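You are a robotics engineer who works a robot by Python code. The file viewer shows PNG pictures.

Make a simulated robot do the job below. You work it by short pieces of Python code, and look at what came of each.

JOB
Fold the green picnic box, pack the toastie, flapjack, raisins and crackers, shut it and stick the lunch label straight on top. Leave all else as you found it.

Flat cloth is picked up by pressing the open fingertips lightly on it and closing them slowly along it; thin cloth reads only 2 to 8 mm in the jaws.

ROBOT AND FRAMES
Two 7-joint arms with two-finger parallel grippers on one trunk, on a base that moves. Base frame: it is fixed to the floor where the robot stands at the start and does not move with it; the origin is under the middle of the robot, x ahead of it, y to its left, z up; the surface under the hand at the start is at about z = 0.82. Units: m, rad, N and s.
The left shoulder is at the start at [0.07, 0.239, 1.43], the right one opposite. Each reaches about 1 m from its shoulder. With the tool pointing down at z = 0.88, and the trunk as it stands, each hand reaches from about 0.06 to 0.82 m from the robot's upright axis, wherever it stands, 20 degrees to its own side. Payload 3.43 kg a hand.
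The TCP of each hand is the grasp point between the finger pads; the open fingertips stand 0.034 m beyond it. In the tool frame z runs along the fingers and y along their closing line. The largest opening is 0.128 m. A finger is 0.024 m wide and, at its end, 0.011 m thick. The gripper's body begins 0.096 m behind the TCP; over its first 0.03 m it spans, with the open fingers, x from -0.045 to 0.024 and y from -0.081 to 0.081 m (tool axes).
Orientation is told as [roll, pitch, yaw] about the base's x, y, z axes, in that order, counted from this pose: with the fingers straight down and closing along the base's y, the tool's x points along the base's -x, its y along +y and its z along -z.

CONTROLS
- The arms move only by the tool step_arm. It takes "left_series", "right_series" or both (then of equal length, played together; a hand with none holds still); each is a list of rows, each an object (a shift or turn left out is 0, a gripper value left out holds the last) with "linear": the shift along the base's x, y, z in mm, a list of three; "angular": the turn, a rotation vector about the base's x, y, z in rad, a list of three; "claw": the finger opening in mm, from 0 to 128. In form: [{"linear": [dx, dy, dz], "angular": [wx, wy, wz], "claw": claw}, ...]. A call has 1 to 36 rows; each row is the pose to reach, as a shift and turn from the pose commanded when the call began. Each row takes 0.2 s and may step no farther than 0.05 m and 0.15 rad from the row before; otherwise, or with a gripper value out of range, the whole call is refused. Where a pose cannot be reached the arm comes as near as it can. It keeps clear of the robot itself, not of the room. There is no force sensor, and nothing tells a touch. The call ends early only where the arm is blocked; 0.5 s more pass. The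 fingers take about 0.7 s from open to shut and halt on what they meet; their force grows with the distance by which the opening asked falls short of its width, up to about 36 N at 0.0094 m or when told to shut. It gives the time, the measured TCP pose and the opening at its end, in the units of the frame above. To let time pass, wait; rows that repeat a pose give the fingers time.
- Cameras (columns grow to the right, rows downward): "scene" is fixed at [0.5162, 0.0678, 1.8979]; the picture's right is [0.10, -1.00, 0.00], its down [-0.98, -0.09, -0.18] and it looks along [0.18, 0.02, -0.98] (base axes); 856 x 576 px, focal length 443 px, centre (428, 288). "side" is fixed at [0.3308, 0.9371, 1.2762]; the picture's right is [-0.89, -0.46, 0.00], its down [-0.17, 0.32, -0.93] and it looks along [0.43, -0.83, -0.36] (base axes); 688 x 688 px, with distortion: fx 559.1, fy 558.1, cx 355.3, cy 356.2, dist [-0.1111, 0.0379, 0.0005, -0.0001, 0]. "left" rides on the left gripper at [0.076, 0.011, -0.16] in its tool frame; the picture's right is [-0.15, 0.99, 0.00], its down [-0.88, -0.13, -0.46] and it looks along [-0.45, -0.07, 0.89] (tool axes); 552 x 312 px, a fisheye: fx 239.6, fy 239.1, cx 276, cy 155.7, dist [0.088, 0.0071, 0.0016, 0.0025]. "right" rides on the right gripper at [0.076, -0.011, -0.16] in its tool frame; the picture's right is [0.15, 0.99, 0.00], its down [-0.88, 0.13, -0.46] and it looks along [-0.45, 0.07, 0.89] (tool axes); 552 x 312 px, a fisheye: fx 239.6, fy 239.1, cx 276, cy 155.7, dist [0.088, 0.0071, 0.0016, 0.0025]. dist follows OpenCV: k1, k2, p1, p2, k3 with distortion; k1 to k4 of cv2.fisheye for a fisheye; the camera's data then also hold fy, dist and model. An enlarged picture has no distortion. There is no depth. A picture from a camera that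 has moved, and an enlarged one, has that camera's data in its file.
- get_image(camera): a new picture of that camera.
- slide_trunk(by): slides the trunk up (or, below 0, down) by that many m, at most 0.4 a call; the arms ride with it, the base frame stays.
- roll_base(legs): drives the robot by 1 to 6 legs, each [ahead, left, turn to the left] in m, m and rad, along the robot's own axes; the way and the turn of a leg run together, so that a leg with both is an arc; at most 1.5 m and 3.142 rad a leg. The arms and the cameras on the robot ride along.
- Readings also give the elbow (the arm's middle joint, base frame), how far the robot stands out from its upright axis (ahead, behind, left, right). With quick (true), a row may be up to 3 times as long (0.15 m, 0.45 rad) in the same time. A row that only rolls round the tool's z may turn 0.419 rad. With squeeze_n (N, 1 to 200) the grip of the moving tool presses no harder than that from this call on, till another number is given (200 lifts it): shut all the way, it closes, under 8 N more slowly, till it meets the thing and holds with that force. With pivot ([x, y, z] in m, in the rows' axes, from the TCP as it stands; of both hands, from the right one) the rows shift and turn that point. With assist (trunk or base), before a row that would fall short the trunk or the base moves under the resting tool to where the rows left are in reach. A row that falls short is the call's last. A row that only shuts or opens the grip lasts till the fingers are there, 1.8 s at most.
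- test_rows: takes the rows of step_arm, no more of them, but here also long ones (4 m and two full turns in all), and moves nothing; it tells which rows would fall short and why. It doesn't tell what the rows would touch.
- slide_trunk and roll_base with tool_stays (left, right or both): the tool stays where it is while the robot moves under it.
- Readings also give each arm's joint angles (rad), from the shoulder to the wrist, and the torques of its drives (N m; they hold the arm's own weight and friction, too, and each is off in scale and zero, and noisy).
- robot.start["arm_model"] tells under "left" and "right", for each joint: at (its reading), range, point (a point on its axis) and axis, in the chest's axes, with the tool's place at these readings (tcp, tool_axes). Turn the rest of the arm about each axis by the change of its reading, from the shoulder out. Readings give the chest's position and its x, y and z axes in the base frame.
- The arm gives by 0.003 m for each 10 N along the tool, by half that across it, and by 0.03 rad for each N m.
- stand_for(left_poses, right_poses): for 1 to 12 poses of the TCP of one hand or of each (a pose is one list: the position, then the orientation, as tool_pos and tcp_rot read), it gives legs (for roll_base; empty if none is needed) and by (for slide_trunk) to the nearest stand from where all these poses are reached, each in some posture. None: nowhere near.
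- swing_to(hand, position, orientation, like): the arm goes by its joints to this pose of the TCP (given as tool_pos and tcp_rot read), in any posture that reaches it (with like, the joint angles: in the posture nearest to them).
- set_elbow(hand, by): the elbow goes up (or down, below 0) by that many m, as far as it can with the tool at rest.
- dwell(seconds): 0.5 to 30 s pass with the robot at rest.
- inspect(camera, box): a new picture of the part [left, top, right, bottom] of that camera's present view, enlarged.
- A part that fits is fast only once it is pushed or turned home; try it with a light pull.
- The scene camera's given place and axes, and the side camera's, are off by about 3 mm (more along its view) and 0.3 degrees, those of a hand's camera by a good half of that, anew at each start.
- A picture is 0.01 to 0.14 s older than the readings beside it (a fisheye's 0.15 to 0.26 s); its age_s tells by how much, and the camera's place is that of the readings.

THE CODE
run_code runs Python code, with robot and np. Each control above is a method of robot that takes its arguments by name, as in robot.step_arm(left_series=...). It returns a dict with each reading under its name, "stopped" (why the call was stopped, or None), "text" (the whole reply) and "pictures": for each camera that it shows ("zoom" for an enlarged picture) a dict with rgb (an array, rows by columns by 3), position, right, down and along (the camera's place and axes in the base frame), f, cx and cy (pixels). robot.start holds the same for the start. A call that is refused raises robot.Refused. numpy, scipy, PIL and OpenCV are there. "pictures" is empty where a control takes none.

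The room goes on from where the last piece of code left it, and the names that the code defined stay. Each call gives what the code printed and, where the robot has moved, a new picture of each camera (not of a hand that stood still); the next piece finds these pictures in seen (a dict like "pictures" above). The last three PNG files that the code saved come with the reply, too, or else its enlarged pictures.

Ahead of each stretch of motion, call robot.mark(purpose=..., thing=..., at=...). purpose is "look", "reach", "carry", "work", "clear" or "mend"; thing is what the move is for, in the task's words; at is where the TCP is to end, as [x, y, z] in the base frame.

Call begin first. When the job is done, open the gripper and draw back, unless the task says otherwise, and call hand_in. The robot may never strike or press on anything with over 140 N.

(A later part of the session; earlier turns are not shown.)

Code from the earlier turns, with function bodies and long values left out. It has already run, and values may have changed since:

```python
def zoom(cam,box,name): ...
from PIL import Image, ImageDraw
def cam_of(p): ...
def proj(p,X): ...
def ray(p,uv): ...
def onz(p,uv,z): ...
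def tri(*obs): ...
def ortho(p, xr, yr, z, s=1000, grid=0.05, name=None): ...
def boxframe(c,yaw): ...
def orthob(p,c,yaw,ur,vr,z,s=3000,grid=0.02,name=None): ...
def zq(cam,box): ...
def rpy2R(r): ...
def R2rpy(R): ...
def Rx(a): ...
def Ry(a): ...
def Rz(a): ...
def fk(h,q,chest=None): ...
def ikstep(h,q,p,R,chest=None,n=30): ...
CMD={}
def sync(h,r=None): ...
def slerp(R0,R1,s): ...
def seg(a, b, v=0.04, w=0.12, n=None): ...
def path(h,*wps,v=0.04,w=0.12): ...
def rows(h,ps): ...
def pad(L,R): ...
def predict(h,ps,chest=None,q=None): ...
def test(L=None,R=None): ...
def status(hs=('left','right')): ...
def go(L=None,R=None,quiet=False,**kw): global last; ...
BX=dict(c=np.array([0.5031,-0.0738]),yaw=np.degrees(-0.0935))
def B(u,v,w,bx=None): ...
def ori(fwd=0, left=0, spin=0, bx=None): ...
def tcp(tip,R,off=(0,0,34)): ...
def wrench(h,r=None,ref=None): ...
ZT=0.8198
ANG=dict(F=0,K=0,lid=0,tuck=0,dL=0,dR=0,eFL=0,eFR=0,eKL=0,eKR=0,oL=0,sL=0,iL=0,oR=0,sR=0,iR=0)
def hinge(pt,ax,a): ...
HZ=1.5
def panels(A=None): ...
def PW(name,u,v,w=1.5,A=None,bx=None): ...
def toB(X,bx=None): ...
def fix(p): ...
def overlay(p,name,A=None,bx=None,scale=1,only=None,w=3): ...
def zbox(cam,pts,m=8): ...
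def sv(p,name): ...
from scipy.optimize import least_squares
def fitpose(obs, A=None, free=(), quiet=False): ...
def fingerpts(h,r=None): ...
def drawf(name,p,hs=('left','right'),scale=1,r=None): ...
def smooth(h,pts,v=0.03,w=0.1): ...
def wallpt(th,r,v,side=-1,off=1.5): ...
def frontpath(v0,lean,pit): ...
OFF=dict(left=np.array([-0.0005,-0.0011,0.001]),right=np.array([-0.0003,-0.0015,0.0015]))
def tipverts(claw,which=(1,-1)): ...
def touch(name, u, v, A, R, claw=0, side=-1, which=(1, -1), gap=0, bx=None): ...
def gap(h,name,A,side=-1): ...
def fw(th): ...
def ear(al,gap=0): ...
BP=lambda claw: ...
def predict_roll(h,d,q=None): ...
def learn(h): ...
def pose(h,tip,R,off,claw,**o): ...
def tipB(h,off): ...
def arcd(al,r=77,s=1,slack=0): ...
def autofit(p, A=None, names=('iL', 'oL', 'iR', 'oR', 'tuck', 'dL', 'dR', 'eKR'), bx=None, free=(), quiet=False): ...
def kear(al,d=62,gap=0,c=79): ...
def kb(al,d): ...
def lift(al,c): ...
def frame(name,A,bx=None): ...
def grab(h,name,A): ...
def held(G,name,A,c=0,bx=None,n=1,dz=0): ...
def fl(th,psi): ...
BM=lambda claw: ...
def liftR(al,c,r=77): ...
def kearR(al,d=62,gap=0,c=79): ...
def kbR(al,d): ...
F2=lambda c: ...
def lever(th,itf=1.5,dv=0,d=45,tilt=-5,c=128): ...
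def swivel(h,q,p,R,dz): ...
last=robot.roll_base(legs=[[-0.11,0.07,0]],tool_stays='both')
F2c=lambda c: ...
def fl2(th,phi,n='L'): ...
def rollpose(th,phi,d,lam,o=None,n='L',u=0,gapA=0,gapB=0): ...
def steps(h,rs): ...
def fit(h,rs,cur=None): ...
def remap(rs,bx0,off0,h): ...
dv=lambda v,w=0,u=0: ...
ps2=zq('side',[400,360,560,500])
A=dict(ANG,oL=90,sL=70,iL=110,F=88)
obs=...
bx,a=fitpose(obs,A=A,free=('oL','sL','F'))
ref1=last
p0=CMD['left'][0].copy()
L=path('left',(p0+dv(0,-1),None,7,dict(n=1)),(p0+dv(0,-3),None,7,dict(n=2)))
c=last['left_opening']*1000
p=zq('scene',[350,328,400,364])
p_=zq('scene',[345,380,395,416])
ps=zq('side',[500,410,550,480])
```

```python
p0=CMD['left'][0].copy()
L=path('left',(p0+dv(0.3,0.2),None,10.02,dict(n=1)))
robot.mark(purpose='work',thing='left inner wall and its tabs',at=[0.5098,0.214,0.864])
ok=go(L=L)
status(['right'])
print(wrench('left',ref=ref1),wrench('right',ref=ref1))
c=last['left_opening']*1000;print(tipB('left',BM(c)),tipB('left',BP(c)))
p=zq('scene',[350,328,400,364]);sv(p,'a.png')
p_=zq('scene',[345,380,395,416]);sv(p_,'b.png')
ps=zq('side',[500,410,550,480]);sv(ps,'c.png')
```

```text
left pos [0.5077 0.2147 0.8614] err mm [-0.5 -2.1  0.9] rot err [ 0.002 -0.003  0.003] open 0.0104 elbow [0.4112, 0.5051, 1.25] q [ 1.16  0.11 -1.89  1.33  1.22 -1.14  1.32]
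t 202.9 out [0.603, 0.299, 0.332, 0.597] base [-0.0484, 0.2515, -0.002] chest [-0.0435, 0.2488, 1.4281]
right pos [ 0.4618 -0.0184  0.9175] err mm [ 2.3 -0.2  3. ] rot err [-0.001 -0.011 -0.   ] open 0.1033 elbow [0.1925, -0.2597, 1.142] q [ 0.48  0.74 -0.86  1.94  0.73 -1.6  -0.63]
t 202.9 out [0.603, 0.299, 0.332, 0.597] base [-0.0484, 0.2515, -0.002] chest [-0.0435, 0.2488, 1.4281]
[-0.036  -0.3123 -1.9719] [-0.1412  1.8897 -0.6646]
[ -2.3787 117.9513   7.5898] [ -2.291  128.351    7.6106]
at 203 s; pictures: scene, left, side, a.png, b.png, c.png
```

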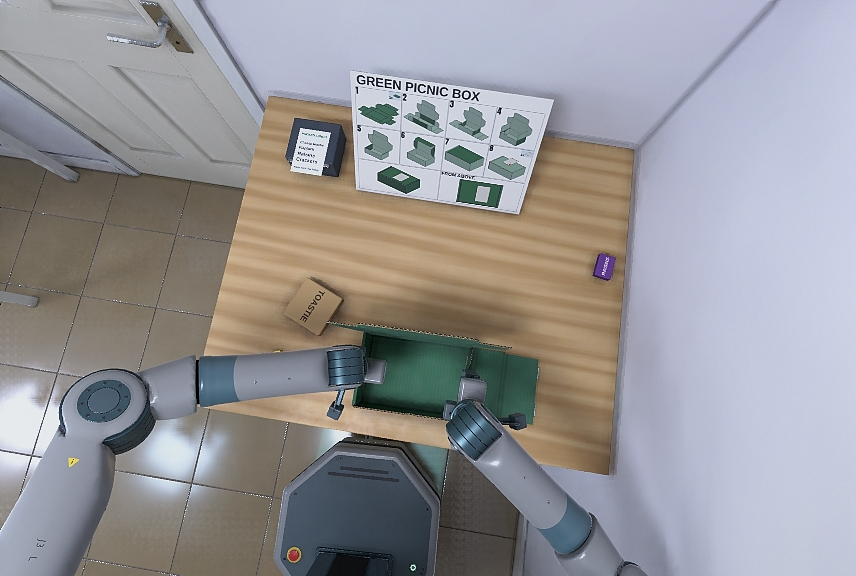

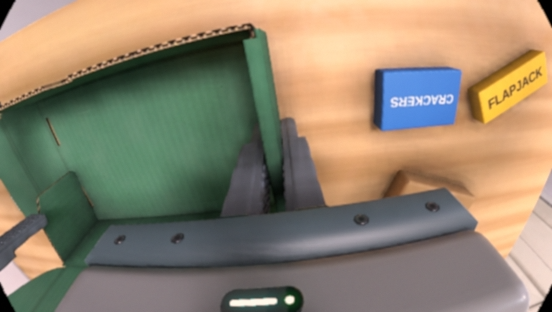

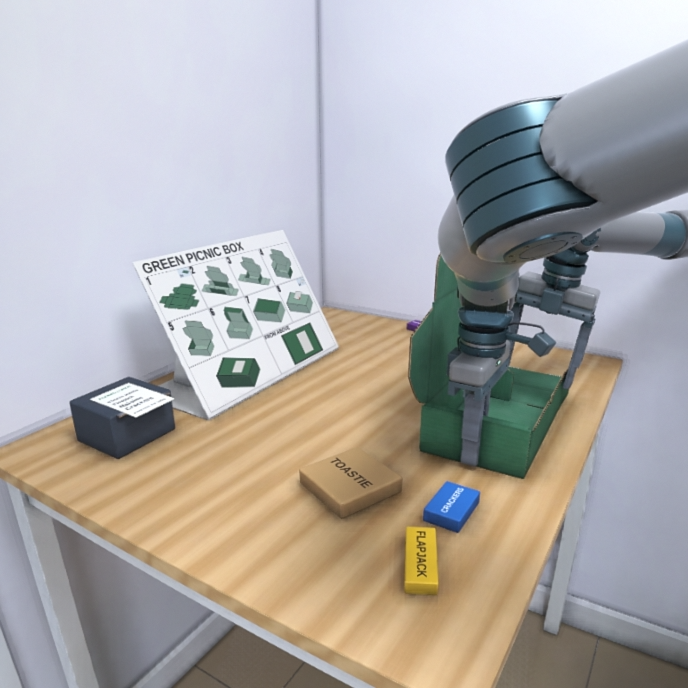

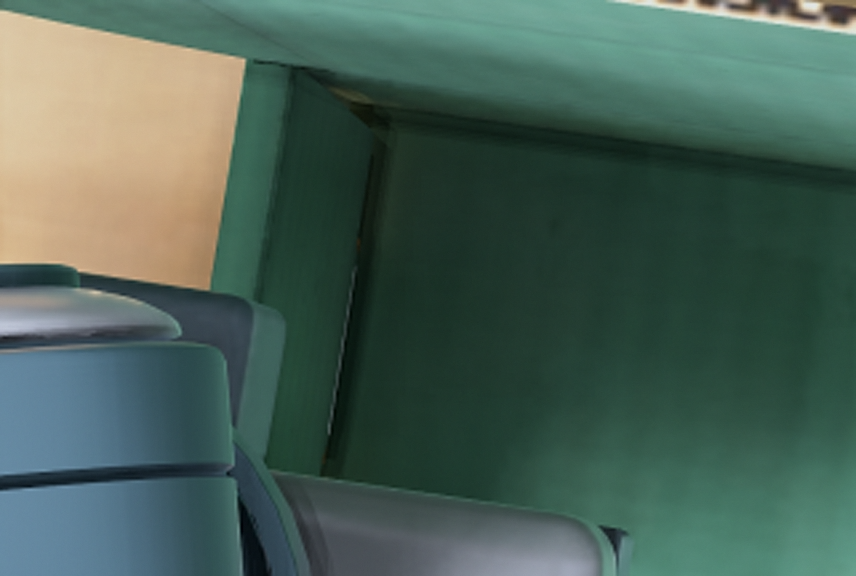

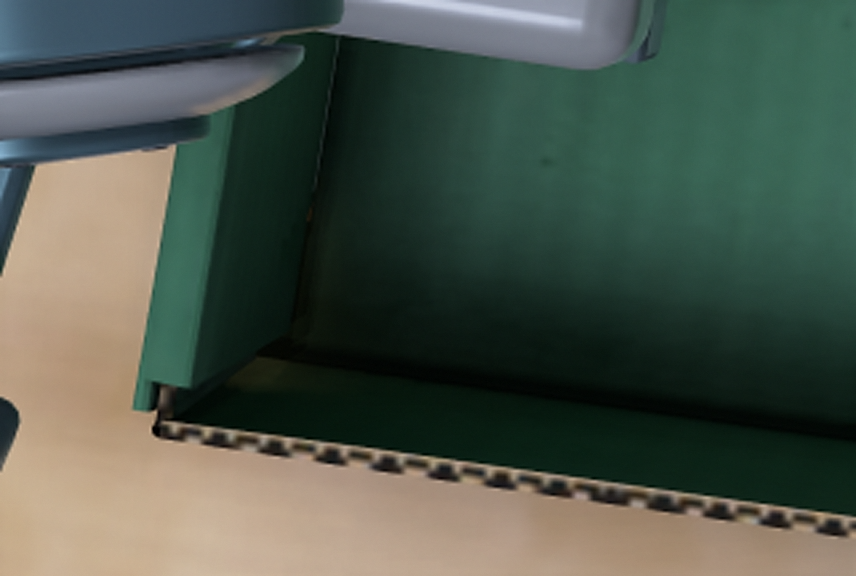

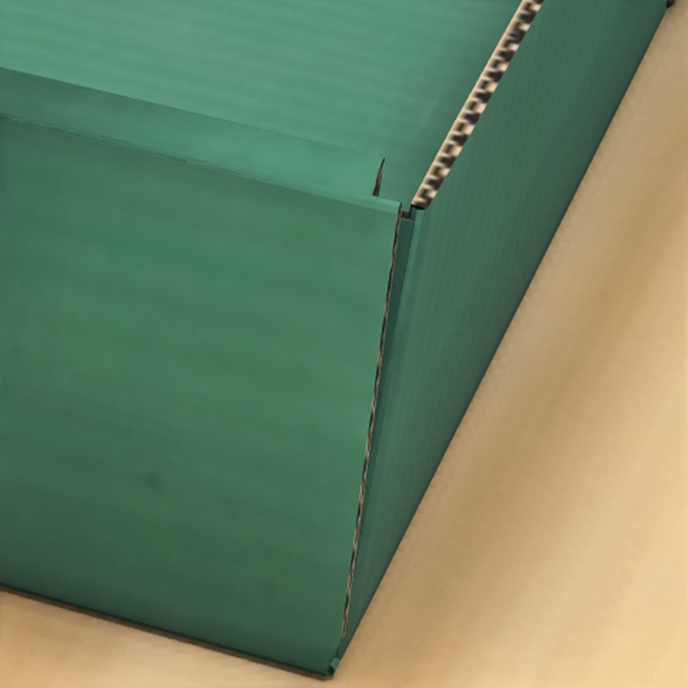

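```python
p0=CMD['left'][0].copy()
L=path('left',(p0,None,0,dict(n=1)),(p0+dv(-0.3,-3),None,8.9,dict(n=1)),(p0+dv(-0.3,-11),None,8.9,dict(n=4)))
robot.mark(purpose='work',thing='left inner wall and its tabs',at=[0.5077,0.2143,0.857])
ok=go(L=L)
status(['right'])
print(wrench('left',ref=ref1),wrench('right',ref=ref1))
c=last['left_opening']*1000;print(tipB('left',BM(c)),tipB('left',BP(c)))
p=zq('scene',[350,328,400,364]);sv(p,'a.png')
p_=zq('scene',[345,380,395,416]);sv(p_,'b.png')
ps=zq('side',[500,410,550,480]);sv(ps,'c.png')
```

```text
left pos [0.5099 0.216  0.8579] err mm [ 1.7 -0.5  8.4] rot err [-0.    -0.003  0.004] open 0.0094 elbow [0.4112, 0.5038, 1.2472] q [ 1.15  0.1  -1.89  1.31  1.23 -1.14  1.31]
t 204.6 out [0.604, 0.299, 0.332, 0.596] base [-0.0485, 0.2516, -0.002] chest [-0.046, 0.2498, 1.428]
right pos [ 0.4615 -0.018   0.9175] err mm [2.  0.2 3. ] rot err [-0.001 -0.012 -0.   ] open 0.1036 elbow [0.1935, -0.2602, 1.1412] q [ 0.48  0.74 -0.86  1.94  0.73 -1.59 -0.63]
t 204.6 out [0.604, 0.299, 0.332, 0.596] base [-0.0485, 0.2516, -0.002] chest [-0.046, 0.2498, 1.428]
[  7.307   -9.3329 -22.5104] [-0.9224  1.9364  0.3831]
[ -0.2221 119.7672   4.1002] [ -0.1522 129.167    4.1002]
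at 205 s; pictures: scene, left, side, a.png, b.png, c.png
```

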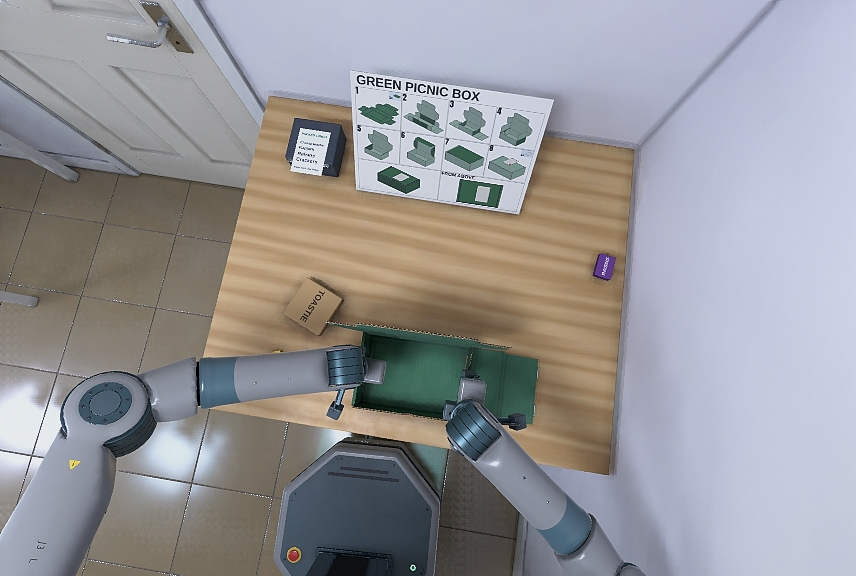

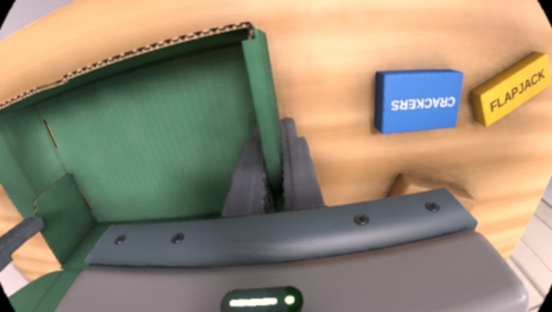

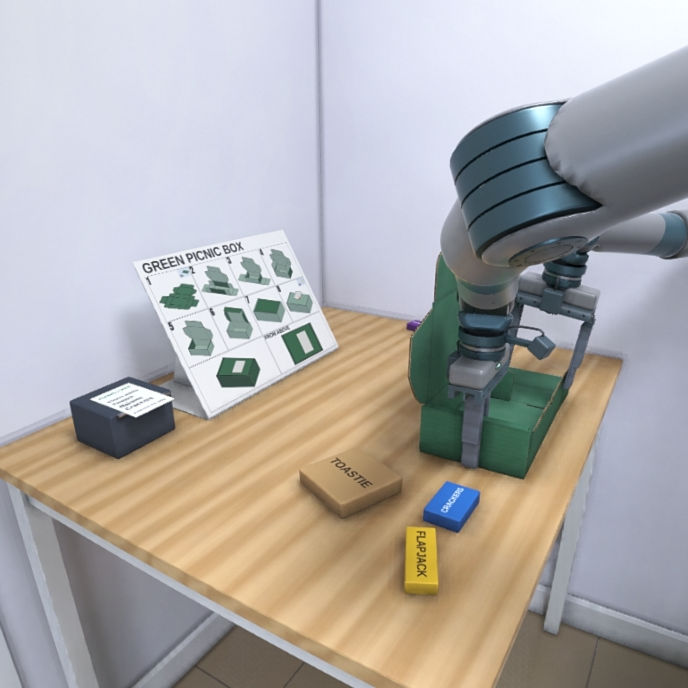

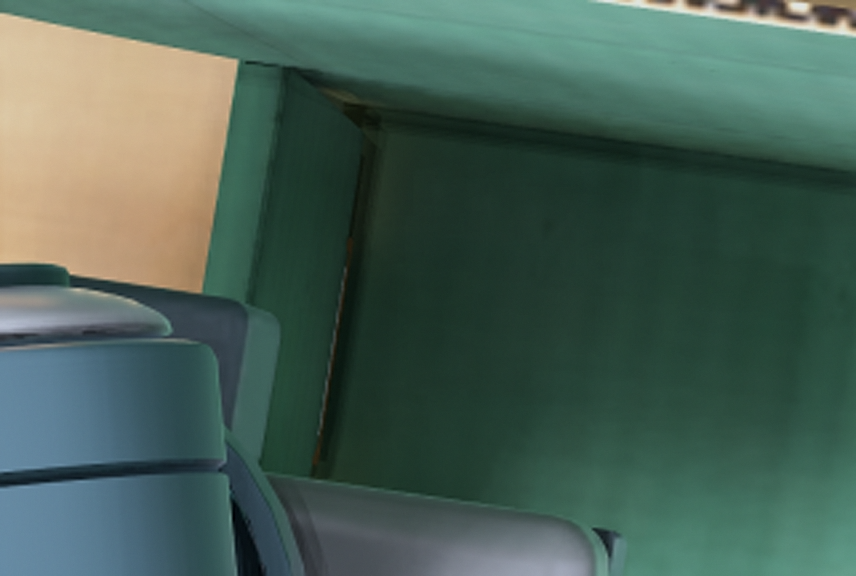

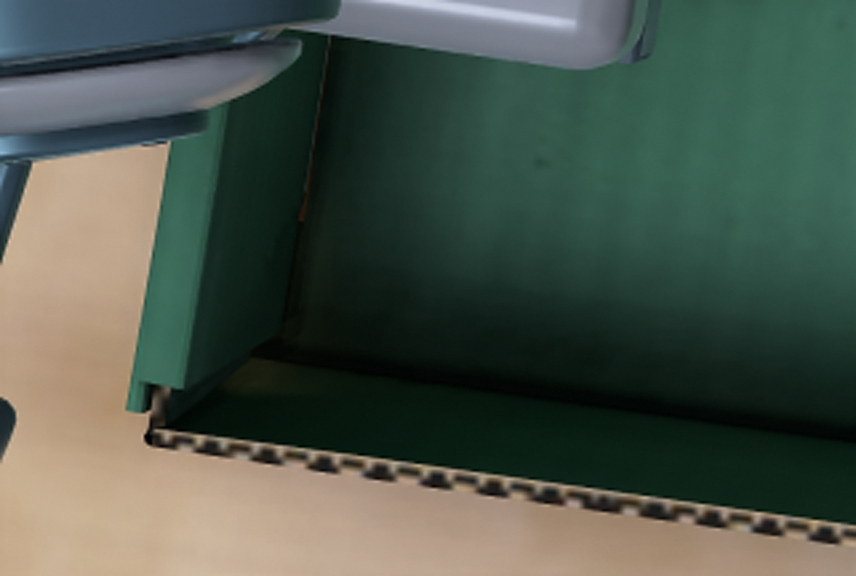

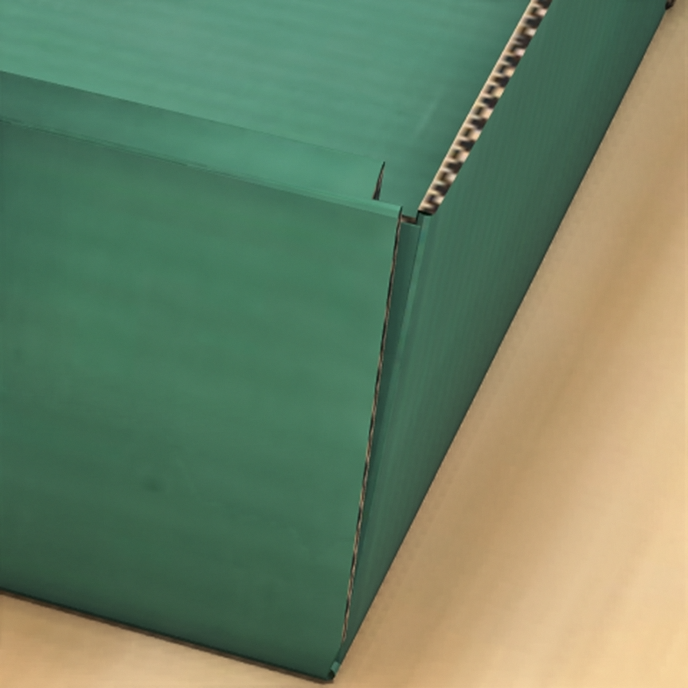

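```python
ps=zq('side',[420,340,520,440])
def drawpts(p,name,polys,scale=1):
    p=fix(p);I=Image.fromarray(p['rgb']);I=I.resize((I.width*scale,I.height*scale),Image.BICUBIC);d=ImageDraw.Draw(I,'RGBA')
    for pts in polys:
        pts=np.array(pts)
        for a,b in zip(pts[:-1],pts[1:]):
            uv=(proj(p,np.linspace(a,b,8))+0.5)*scale-0.5;d.line([tuple(x) for x in uv],fill=(255,60,60,200),width=1)
    I.save(name)
def T_(h,x,y,z,r=None):
    r=r or last
    return np.array(r[h+'_tool_pos'])+rpy2R(r[h+'_tcp_rot'])@np.array([x,y,z])/1000
polys=[[T_('left',x,y,z) for x,y in[(24,81),(24,-81),(-24,-81),(-24,81),(24,81)]] for z in(-96,)]
drawpts(ps,'a.png',polys)
ps=zq('side',[400,270,600,480]);sv(ps,'b.png')
```

```text
at 205 s; pictures: a.png, b.png
```

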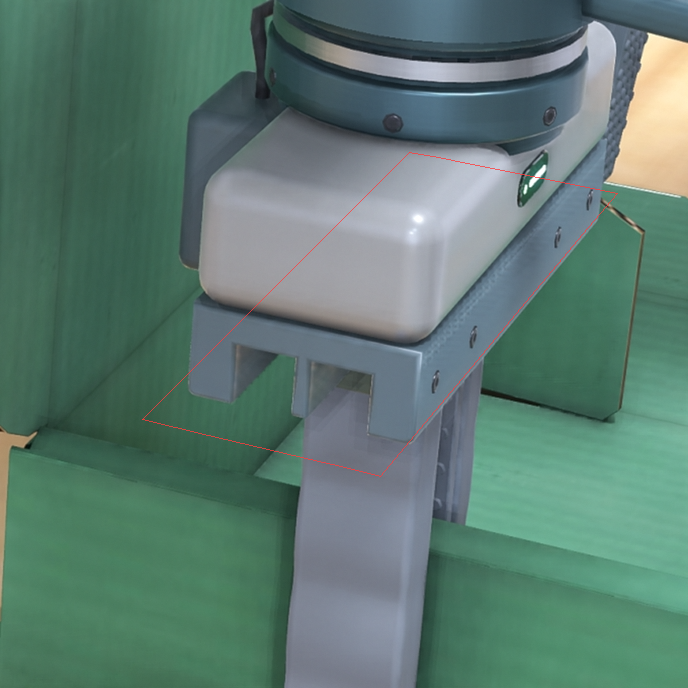

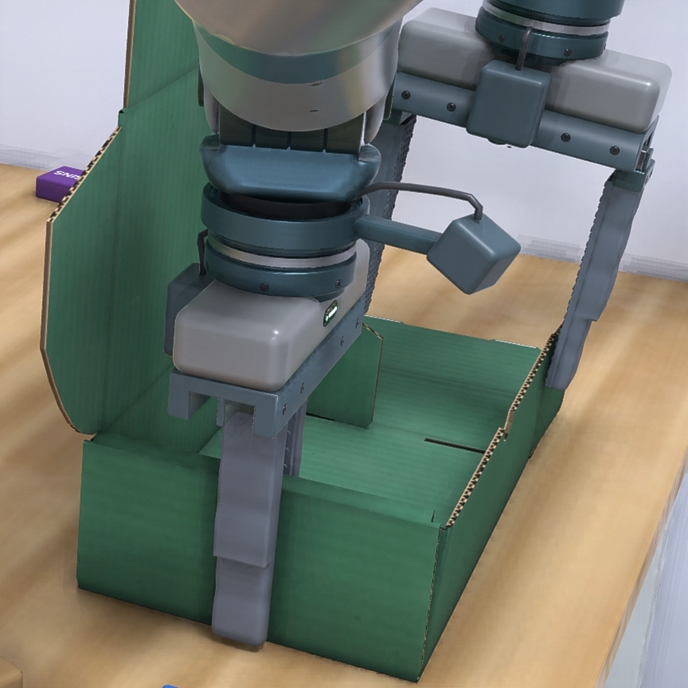

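```python
OFF['left']=np.array([0,-0.0015,0.0])
vc=toB(CMD['left'][0]+OFF['left'])[1];print(vc)
def leanrows(h,vc,lam1=53,u0=0,u1=60,w0=12,claw=12,n=7,we=89):
    W=[]
    for k in range(1,n+1):
        lam=lam1*k/n;s,c=np.sin(np.radians(lam)),np.cos(np.radians(lam))
        w=max(w0+12*s, we-130*c+24*s, w0+(we-130*np.cos(np.radians(lam1))+24*np.sin(np.radians(lam1))-w0)*k/n)
        W.append(pose(h,B(u0+(u1-u0)*k/n,vc,w),ori(lam),(0,0,34),claw,n=1))
    return W
W=[(CMD['left'][0]+dv(0,11),None,12,dict(n=1))]+leanrows('left',vc)
L=fit('left',path('left',*W))
for r_ in L:
    f=lambda x,y,z:np.round(toB(r_[0]+OFF['left']+r_[1]@np.array([x,y,z])/1000),1)
    print(f(0,0,34),f(24,0,-96),f(76,11,-160))
test(L,None)
predict('left',L)
```

```text
123.44192026131317
[ -2.  123.4   6.7] [-26.  123.7 136.7] [-77.8 135.3 200.7]
[  8.6 123.4  14.6] [-32.3 123.4 140.3] [-92.3 134.4 196.9]
[ 17.1 123.4  17.1] [-40.  123.4 136.3] [-106.9  134.4  184.5]
[ 25.7 123.4  19.7] [-46.6 123.4 130.3] [-119.3  134.4  169.3]
[ 34.3 123.4  22.2] [-52.  123.4 122.4] [-129.2  134.4  151.4]
[ 42.9 123.4  24.8] [-55.9 123.4 112.7] [-136.2  134.4  131.3]
[ 51.4 123.4  27.4] [-58.  123.4 101.5] [-140.1  134.4  109.4]
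[ 60.  123.4  29.9] [-58.3 123.4  89. ] [-140.7  134.4   86. ]
n rows 8 every row is in reach
left pred q [ 1.06  0.09 -2.14  1.54  0.05 -1.37  2.11] err 0.0001 elbow end [0.3838 0.5001 1.2033] y range 0.5 0.515
left pred q [ 1.06  0.09 -2.14  1.54  0.05 -1.37  2.11] err 0.0001 elbow end [0.3838 0.5001 1.2033] y range 0.5 0.515
at 205 s; pictures: scene, side
```

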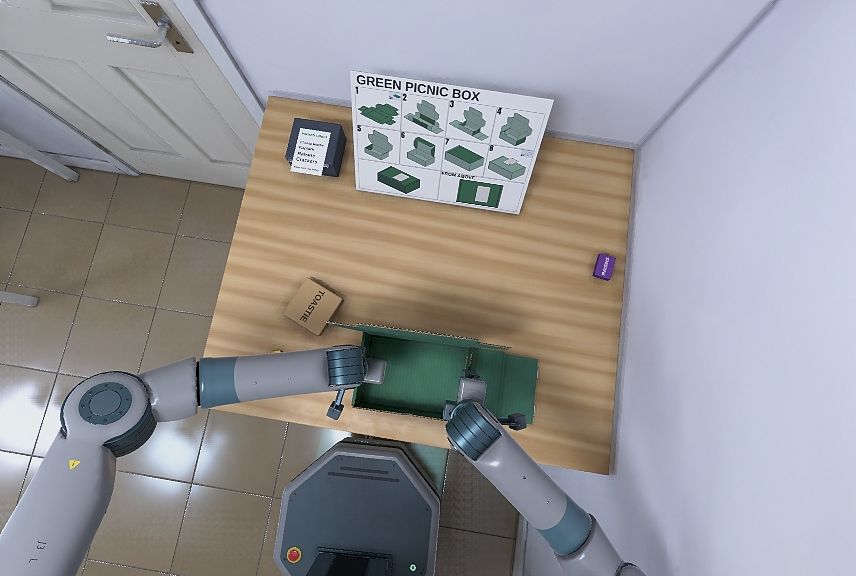

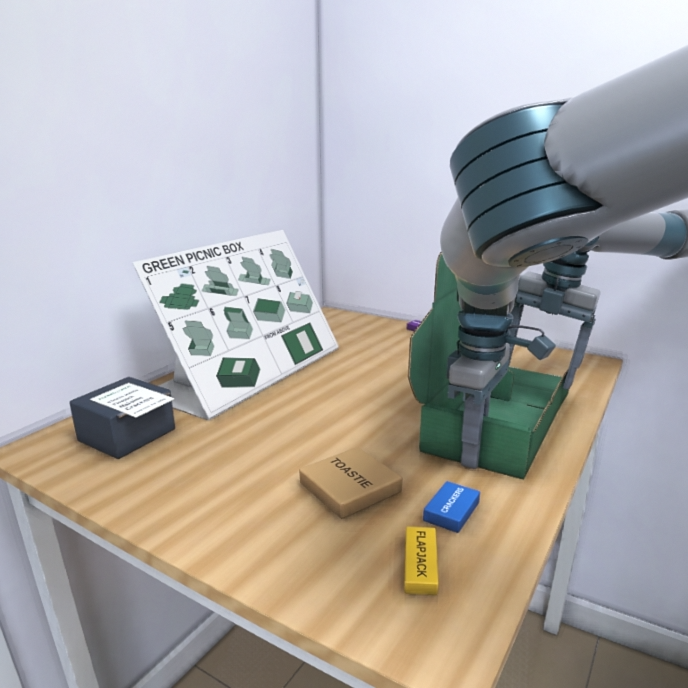

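```python
robot.mark(purpose='work',thing='top of the left inner wall',at=[float(x) for x in L[-1][0]+OFF['left']])
ok=go(L=L)
ref2=last
status(['right'])
print('edge',toB(T_('left',24,0,-96)),'tip',toB(T_('left',0,0,34)))
p=zq('scene',[340,325,430,420]);sv(p,'a.png')
ps=zq('side',[450,380,570,490]);sv(ps,'b.png')
pl=zq('left',[200,60,360,220]);sv(pl,'c.png')
```

```text
left pos [0.5442 0.2138 0.8707] err mm [ 1.2 -1.4  0.5] rot err [ 0.     0.004 -0.002] open 0.0124 elbow [0.386, 0.5027, 1.2032] q [ 1.05  0.09 -2.13  1.56  0.04 -1.38  2.1 ]
t 206.7 out [0.627, 0.299, 0.326, 0.595] base [-0.0485, 0.2515, -0.002] chest [-0.043, 0.25, 1.4294]
right pos [ 0.4606 -0.0191  0.9152] err mm [ 1.1 -0.9  0.7] rot err [ 0.     0.001 -0.001] open 0.1034 elbow [0.1921, -0.2581, 1.1431] q [ 0.48  0.73 -0.86  1.93  0.74 -1.6  -0.64]
t 206.7 out [0.627, 0.299, 0.326, 0.595] base [-0.0485, 0.2515, -0.002] chest [-0.043, 0.25, 1.4294]
edge [-56.886  123.8138  89.8734] tip [ 61.1411 123.5257  30.3292]
at 207 s; pictures: scene, left, side, a.png, b.png, c.png
```

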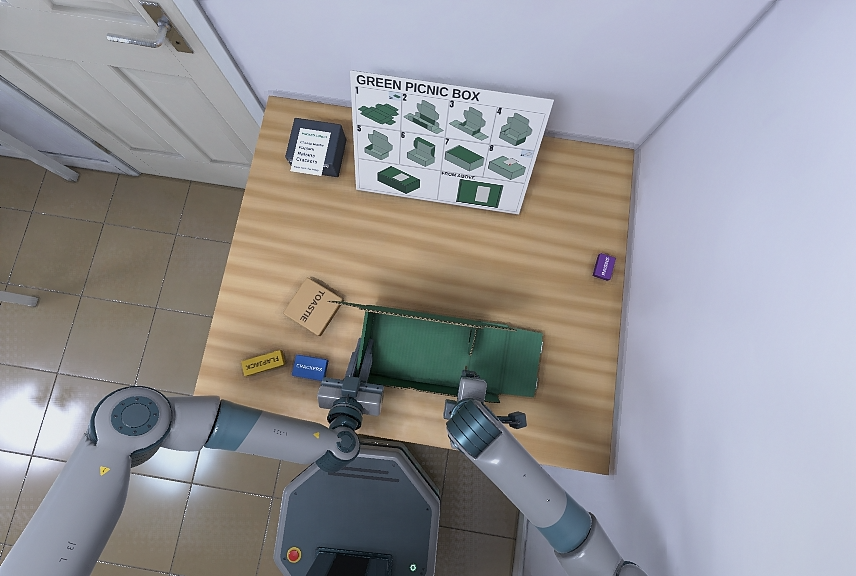

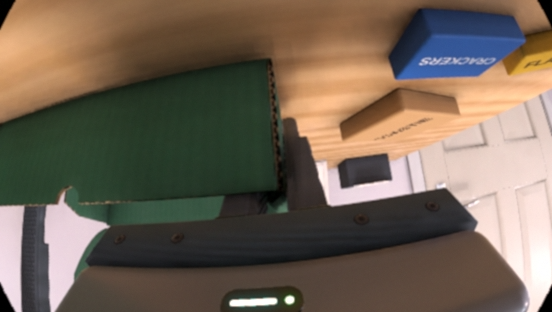

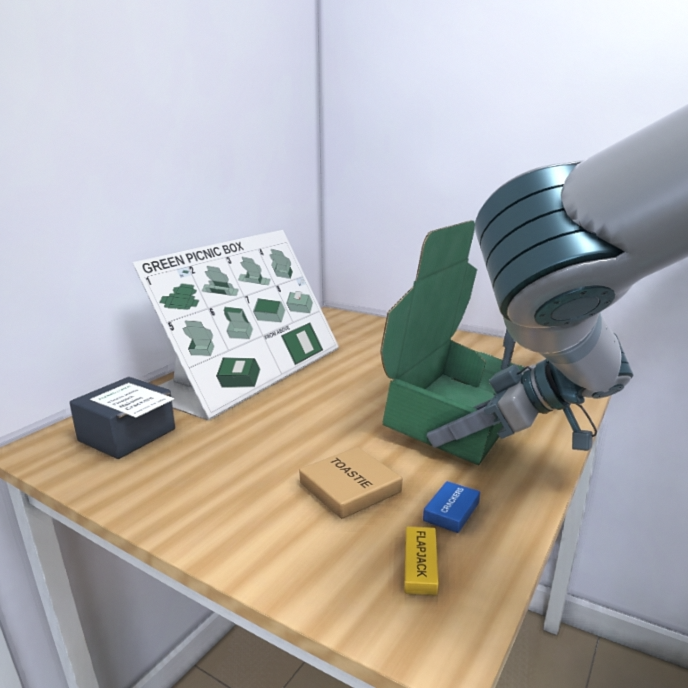

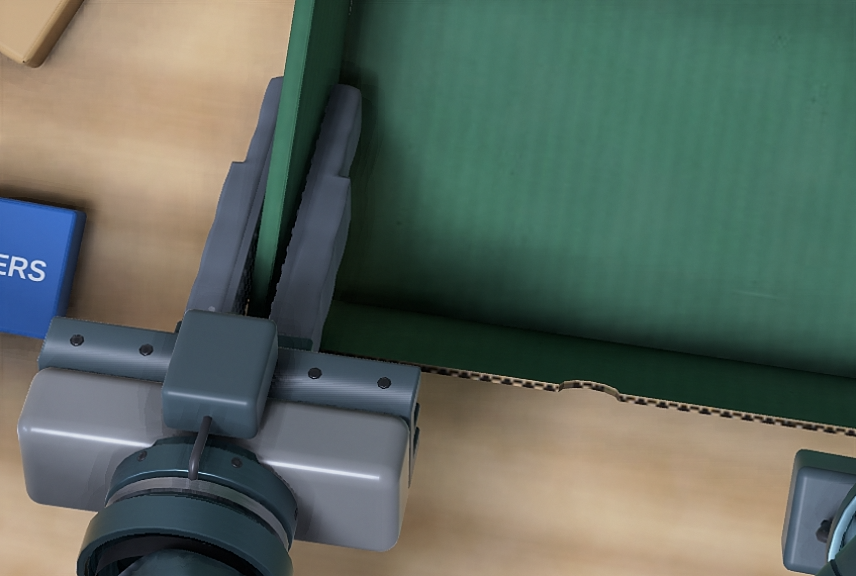

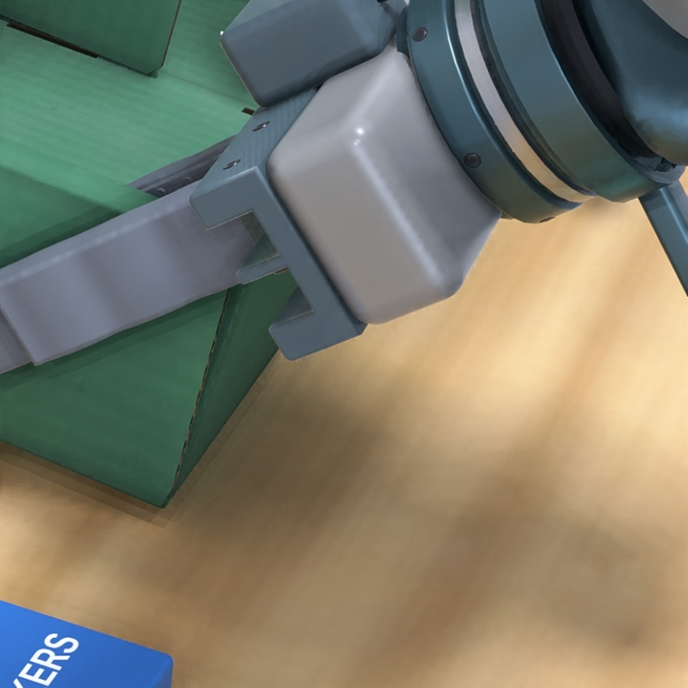

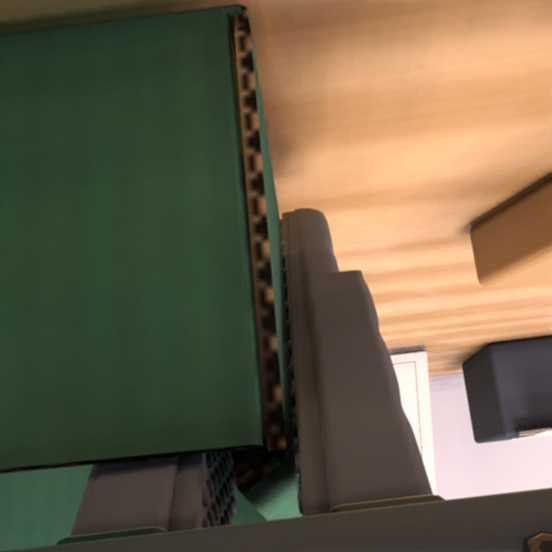

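```python
p=zq('scene',[320,270,560,430]);sv(p,'a.png')
ps=zq('side',[360,300,560,480]);sv(ps,'b.png')
pr=robot.get_image(camera='right')['pictures']['right'];Image.fromarray(pr['rgb']).resize((1104,624),Image.BICUBIC).save('c.png')
```

```text
at 207 s; pictures: a.png, b.png, c.png
```

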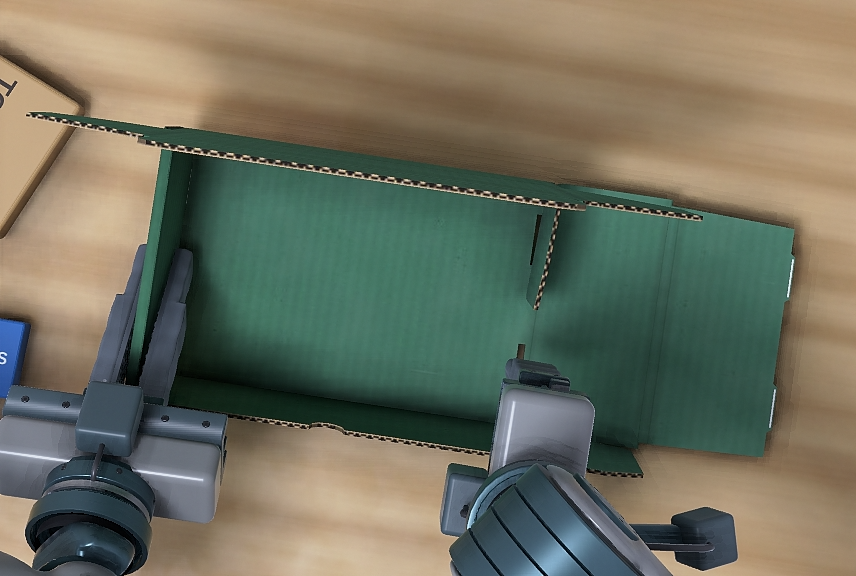

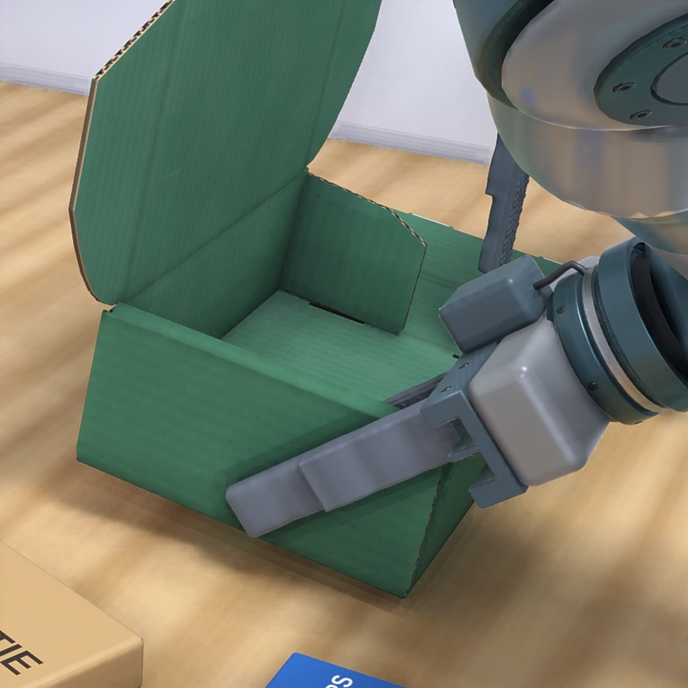

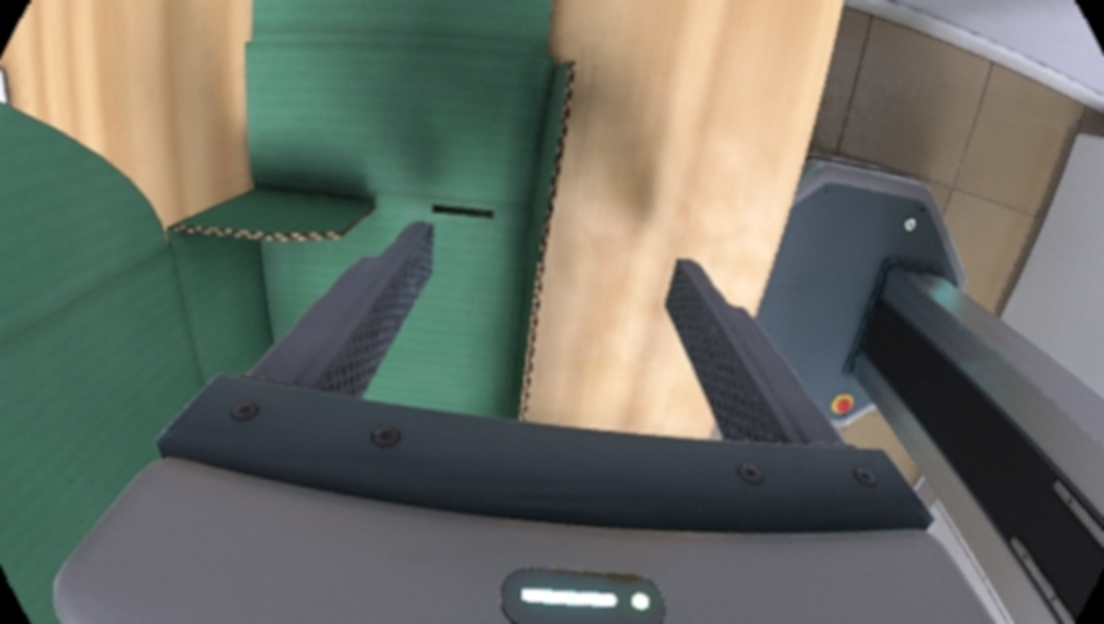

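```python
def fit6(obs,A=None,free=(),x0=None):
    A0={**ANG,**(A or {})}
    def un(x):
        a=dict(A0);a.update({k:x[6+i] for i,k in enumerate(free)});return x[:3]/1000,Rz(x[5])@Ry(x[4])@Rx(x[3]),a
    def res(x):
        t,R,a=un(x);T,_=panels(a);r=[]
        for p,n,u,v,w,px,py in obs:
            X=t+R@(T[n]@np.array([u,v,w,1.]))[:3]/1000
            o,d=ray(fix(p),(px,py));d=d[0];e=(X-o)-d*((X-o)@d);r+=list(e*1000)
        return np.array(r)
    s=least_squares(res,np.r_[BX['c']*1000,ZT*1000,0,0,BX['yaw'],[A0[k] for k in free]])
    t,R,a=un(s.x)
    print(np.round(s.x,1),free,'res',np.round(np.linalg.norm(s.fun.reshape(-1,3),axis=1),1))
    return t,R,a
def over6(p,name,t,R,A,scale=1,only=None):
    T,G=panels(A)
    drawpts(p,name,[[t+R@(T[k]@np.array([u,v,3,1.]))[:3]/1000 for u,v in g+g[:1]] for k,g in G.items() if not only or k in only],scale)
ANG.update(oL=90,sL=67,iL=113,eFL=90,eKL=90)
obs=[(ps,'oL',83,133,0,78,458),(ps,'oL',83,204.7,0,104,310),(ps,'oL',-81,126,0,404,598),(ps,'base',80.2,-123.2,3,281,290),(ps,'K',160,-123.2,3,307,172),(ps,'eKR',85,-196.5,3,402,334),(ps,'eKR',142,-200.2,3,427,245),
 (p,'iR',76,-287.3,3,795,229),(p,'iR',-76,-287.3,3,764,456),(pr,'base',-26.5,-119.6,3,433/2,208/2),(pr,'base',-60.5,-119.6,3,493/2,214/2),(pr,'oR',83,-204.7,3,246/2,42/2),(p,'F',-149,0,1.5,328,424),(p,'dL',289,183.3,1.5,27,114),(p,'dR',289,-183.3,1.5,703,218)]
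t6,R6,a=fit6(obs,free=('K','F','eKR','lid','oR'))
over6(p,'a.png',t6,R6,a);over6(ps,'b.png',t6,R6,a)
print('corners',[np.round((t6+R6@np.array([u,v,0])/1000-[0,0,ZT])*1000,1) for u,v in[(83,127),(-83,127),(83,-127),(-83,-127)]])
loc=lambda X:np.round((X-t6)@R6*1000,1)
print('left tip',loc(T_('left',0,0,34)),'edge',loc(T_('left',24,0,-96)),'right tips',loc(T_('right',0,52,34)),loc(T_('right',0,-52,34)))
p1=zq('scene',[355,300,400,335]);sv(p1,'c.png')
```

```text
[569.7  92.  833.4   1.1  -7.7  -2.9  90.9  88.   89.3  -0.9  -0.4] ('K', 'F', 'eKR', 'lid', 'oR') res [3.2 3.3 0.3 1.2 1.  2.4 0.9 0.9 0.9 0.3 1.  0.6 1.  1.7 1.4]
corners [array([657.9, 214.6,  27.3]), array([493.6, 222.9,   5. ]), array([645.8, -39. ,  22.3]), array([481.5, -30.7,   0. ])]
left tip [ -2.3 121.   14.8] edge [-111.2  121.3   89.6] right tips [-144.2 -114.2   64.4] [ -40.2 -116.4   62. ]
at 207 s; pictures: a.png, b.png, c.png
```

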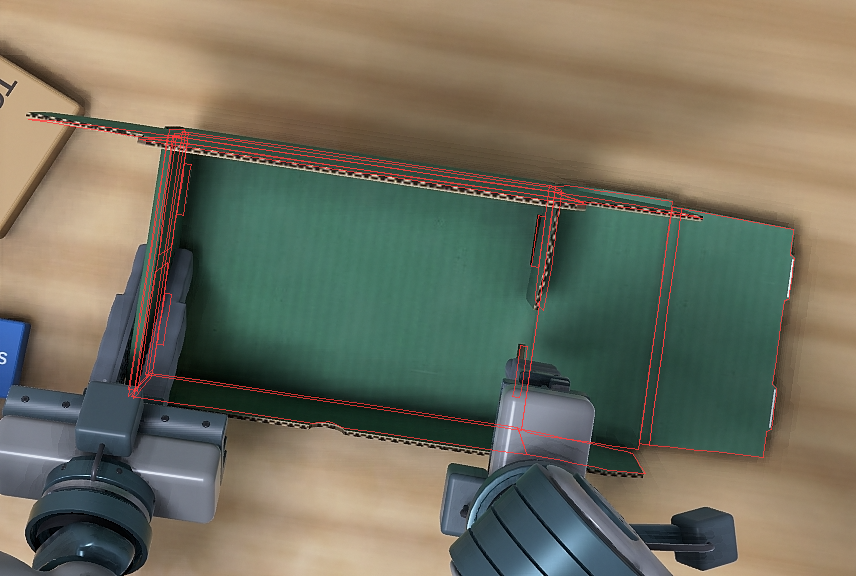

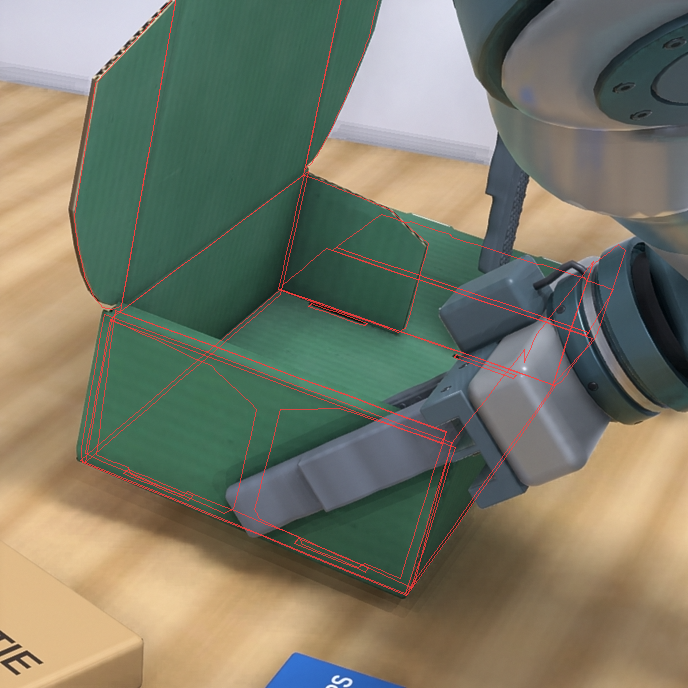

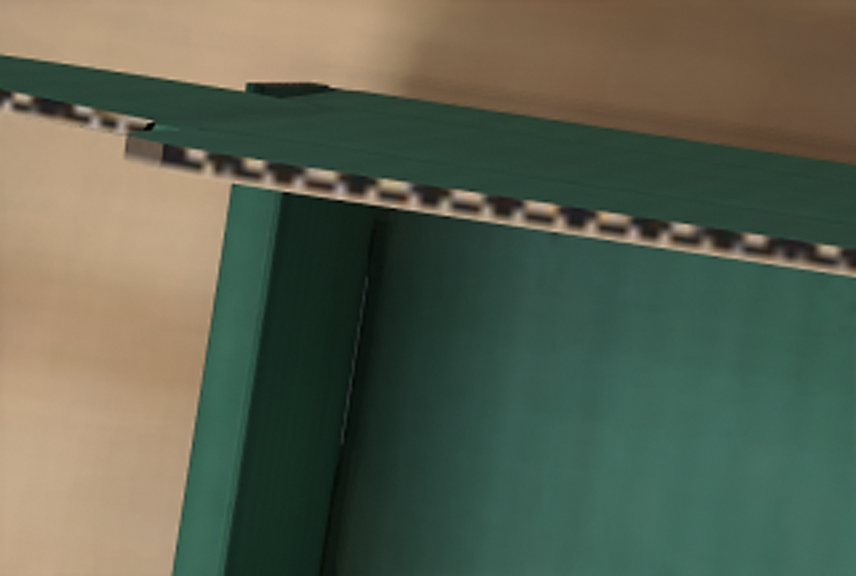

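```python
learn('left');learn('right')
M6=np.eye(4);M6[:3,:3]=R6;M6[:3,3]=t6
tipw=T_('left',0,0,34);tl=loc(tipw)
BX.update(c=np.array([0.567,0.0905]),yaw=-2.9);ANG.update(K=90.5,F=88,eKR=89.5,lid=-1)
tl[1]=122.5
L=fit('left',path('left',pose('left',B(tl[0],tl[1],tl[2]-1.0),ori(41),(0,0,34),12,n=3)))
print(toB(tipw),tl)
Rr=fit('right',path('right',(CMD['right'][0]+dv(3,45,8),None,90,dict(n=1)),pose('right',B(-40,-75,125),ori(6.5,0,90),(0,0,34),60,n=1),pose('right',B(0,80,122),ori(6.5,0,90),(0,0,34),0,n=4),pose('right',B(10,116,96),ori(6.5,0,90),(0,0,34),0,n=1)))
print(steps('right',Rr))
for r_ in Rr: print(np.round(toB(r_[0]+r_[1]@np.array([0,0,.034])),1),r_[2])
test(L,Rr);predict('right',Rr);predict('left',L)
t,T,P_,A_=fk('right',last['right_joint angles']);print(t,P_)
```

```text
[ -1.9391 122.2488  30.3292] [ -2.3 122.5  14.8]
[(np.float64(45.8), 0.0), (np.float64(32.0), 0.01), (np.float64(32.0), 0.01), (np.float64(40.0), 0.0), (np.float64(40.0), 0.0), (np.float64(40.0), 0.0), (np.float64(40.0), 0.0), (np.float64(45.5), 0.0)]
[ -90.  -111.1  105.9] 90.0
[-65.6 -92.6 115.1] 75.0
[-41.2 -74.2 124.3] 60.0
[-31.2 -35.4 123.5] 45.0
[-21.2   3.3 122.8] 30.0
[-11.2  42.1 122. ] 15.0
[ -1.2  80.8 121.3] 0.0
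[  8.8 116.8  95.3] 0.0
n rows 8 every row is in reach
left pred q [ 1.1   0.11 -2.09  1.52  0.28 -1.22  1.98] err 0.0000 elbow end [0.3964 0.5067 1.2215] y range 0.503 0.507
right pred q [ 0.79  0.2  -1.    1.45  0.66 -1.7  -0.6 ] err 0.0000 elbow end [ 0.3351 -0.0488  1.1428] y range -0.259 -0.049
right pred q [ 0.79  0.2  -1.    1.45  0.66 -1.7  -0.6 ] err 0.0000 elbow end [ 0.3351 -0.0488  1.1428] y range -0.259 -0.049
left pred q [ 1.1   0.11 -2.09  1.52  0.28 -1.22  1.98] err 0.0000 elbow end [0.3964 0.5067 1.2215] y range 0.503 0.507
[ 0.4563 -0.0195  0.9161] [[ 0.0204  0.0851  1.4295]
 [ 0.0202  0.009   1.4293]
 [ 0.064  -0.077   1.3444]
 [ 0.1928 -0.2591  1.1414]
 [ 0.282  -0.1914  1.1294]
 [ 0.4295 -0.0176  1.1505]
 [ 0.4358 -0.0181  1.0959]]
at 207 s; pictures: scene, side
```

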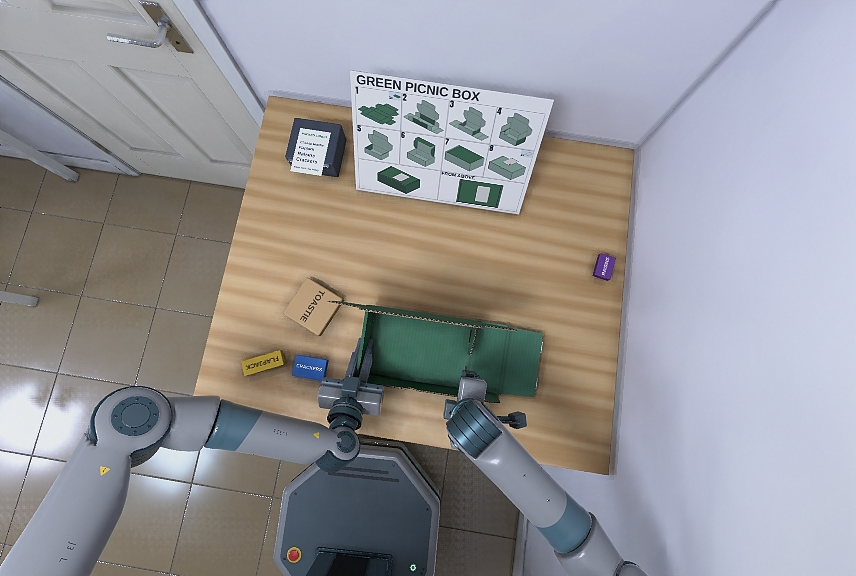

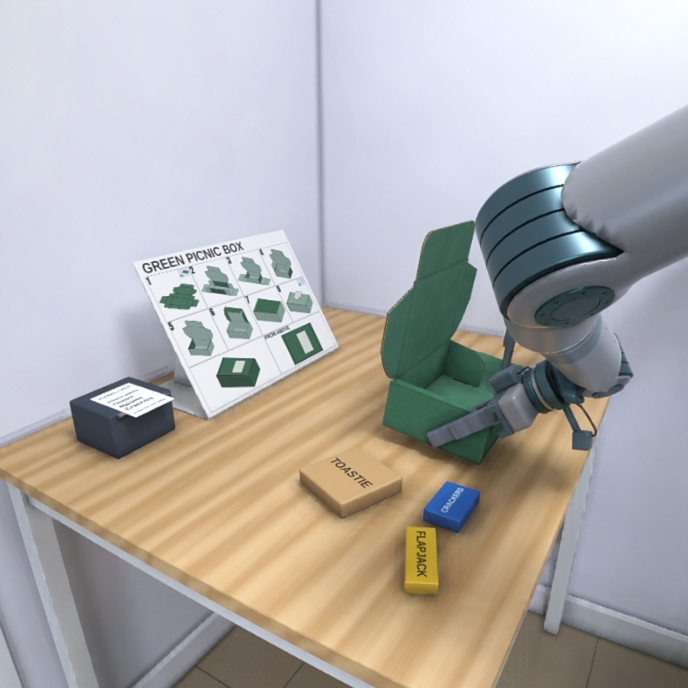

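```python
robot.mark(purpose='mend',thing='left inner wall of the green picnic box',at=[float(x) for x in Rr[-1][0]+OFF['right']])
ok=go(L=L,R=Rr)
ref2=last
pr=zq('right',[130,0,430,260]);overlay(pr,'a.png',ANG,scale=2,only=('base','iL','sL','slotL1','slotL-1','F','K'))
ps=zq('side',[360,330,530,490]);overlay(ps,'b.png',ANG)
p=zq('scene',[320,270,560,430]);overlay(p,'c.png',ANG)
```

```text
left pos [0.5482 0.2151 0.8605] err mm [ 0.8 -0.4  1.7] rot err [-0.003 -0.001  0.005] open 0.0125 elbow [0.3998, 0.5084, 1.2219] q [ 1.1   0.11 -2.09  1.54  0.28 -1.24  1.99]
right pos [0.5795 0.2061 0.9484] err mm [ 1.6 -0.8 -0.5] rot err [ 0.006 -0.001  0.003] open 0.0001 elbow [0.3331, -0.0523, 1.1437] q [ 0.79  0.21 -1.    1.48  0.66 -1.7  -0.59]
t 209.4 out [0.683, 0.299, 0.334, 0.386] base [-0.0485, 0.2515, -0.002] chest [-0.0417, 0.2497, 1.429]
at 209 s; pictures: scene, right, left, side, a.png, b.png, c.png
```

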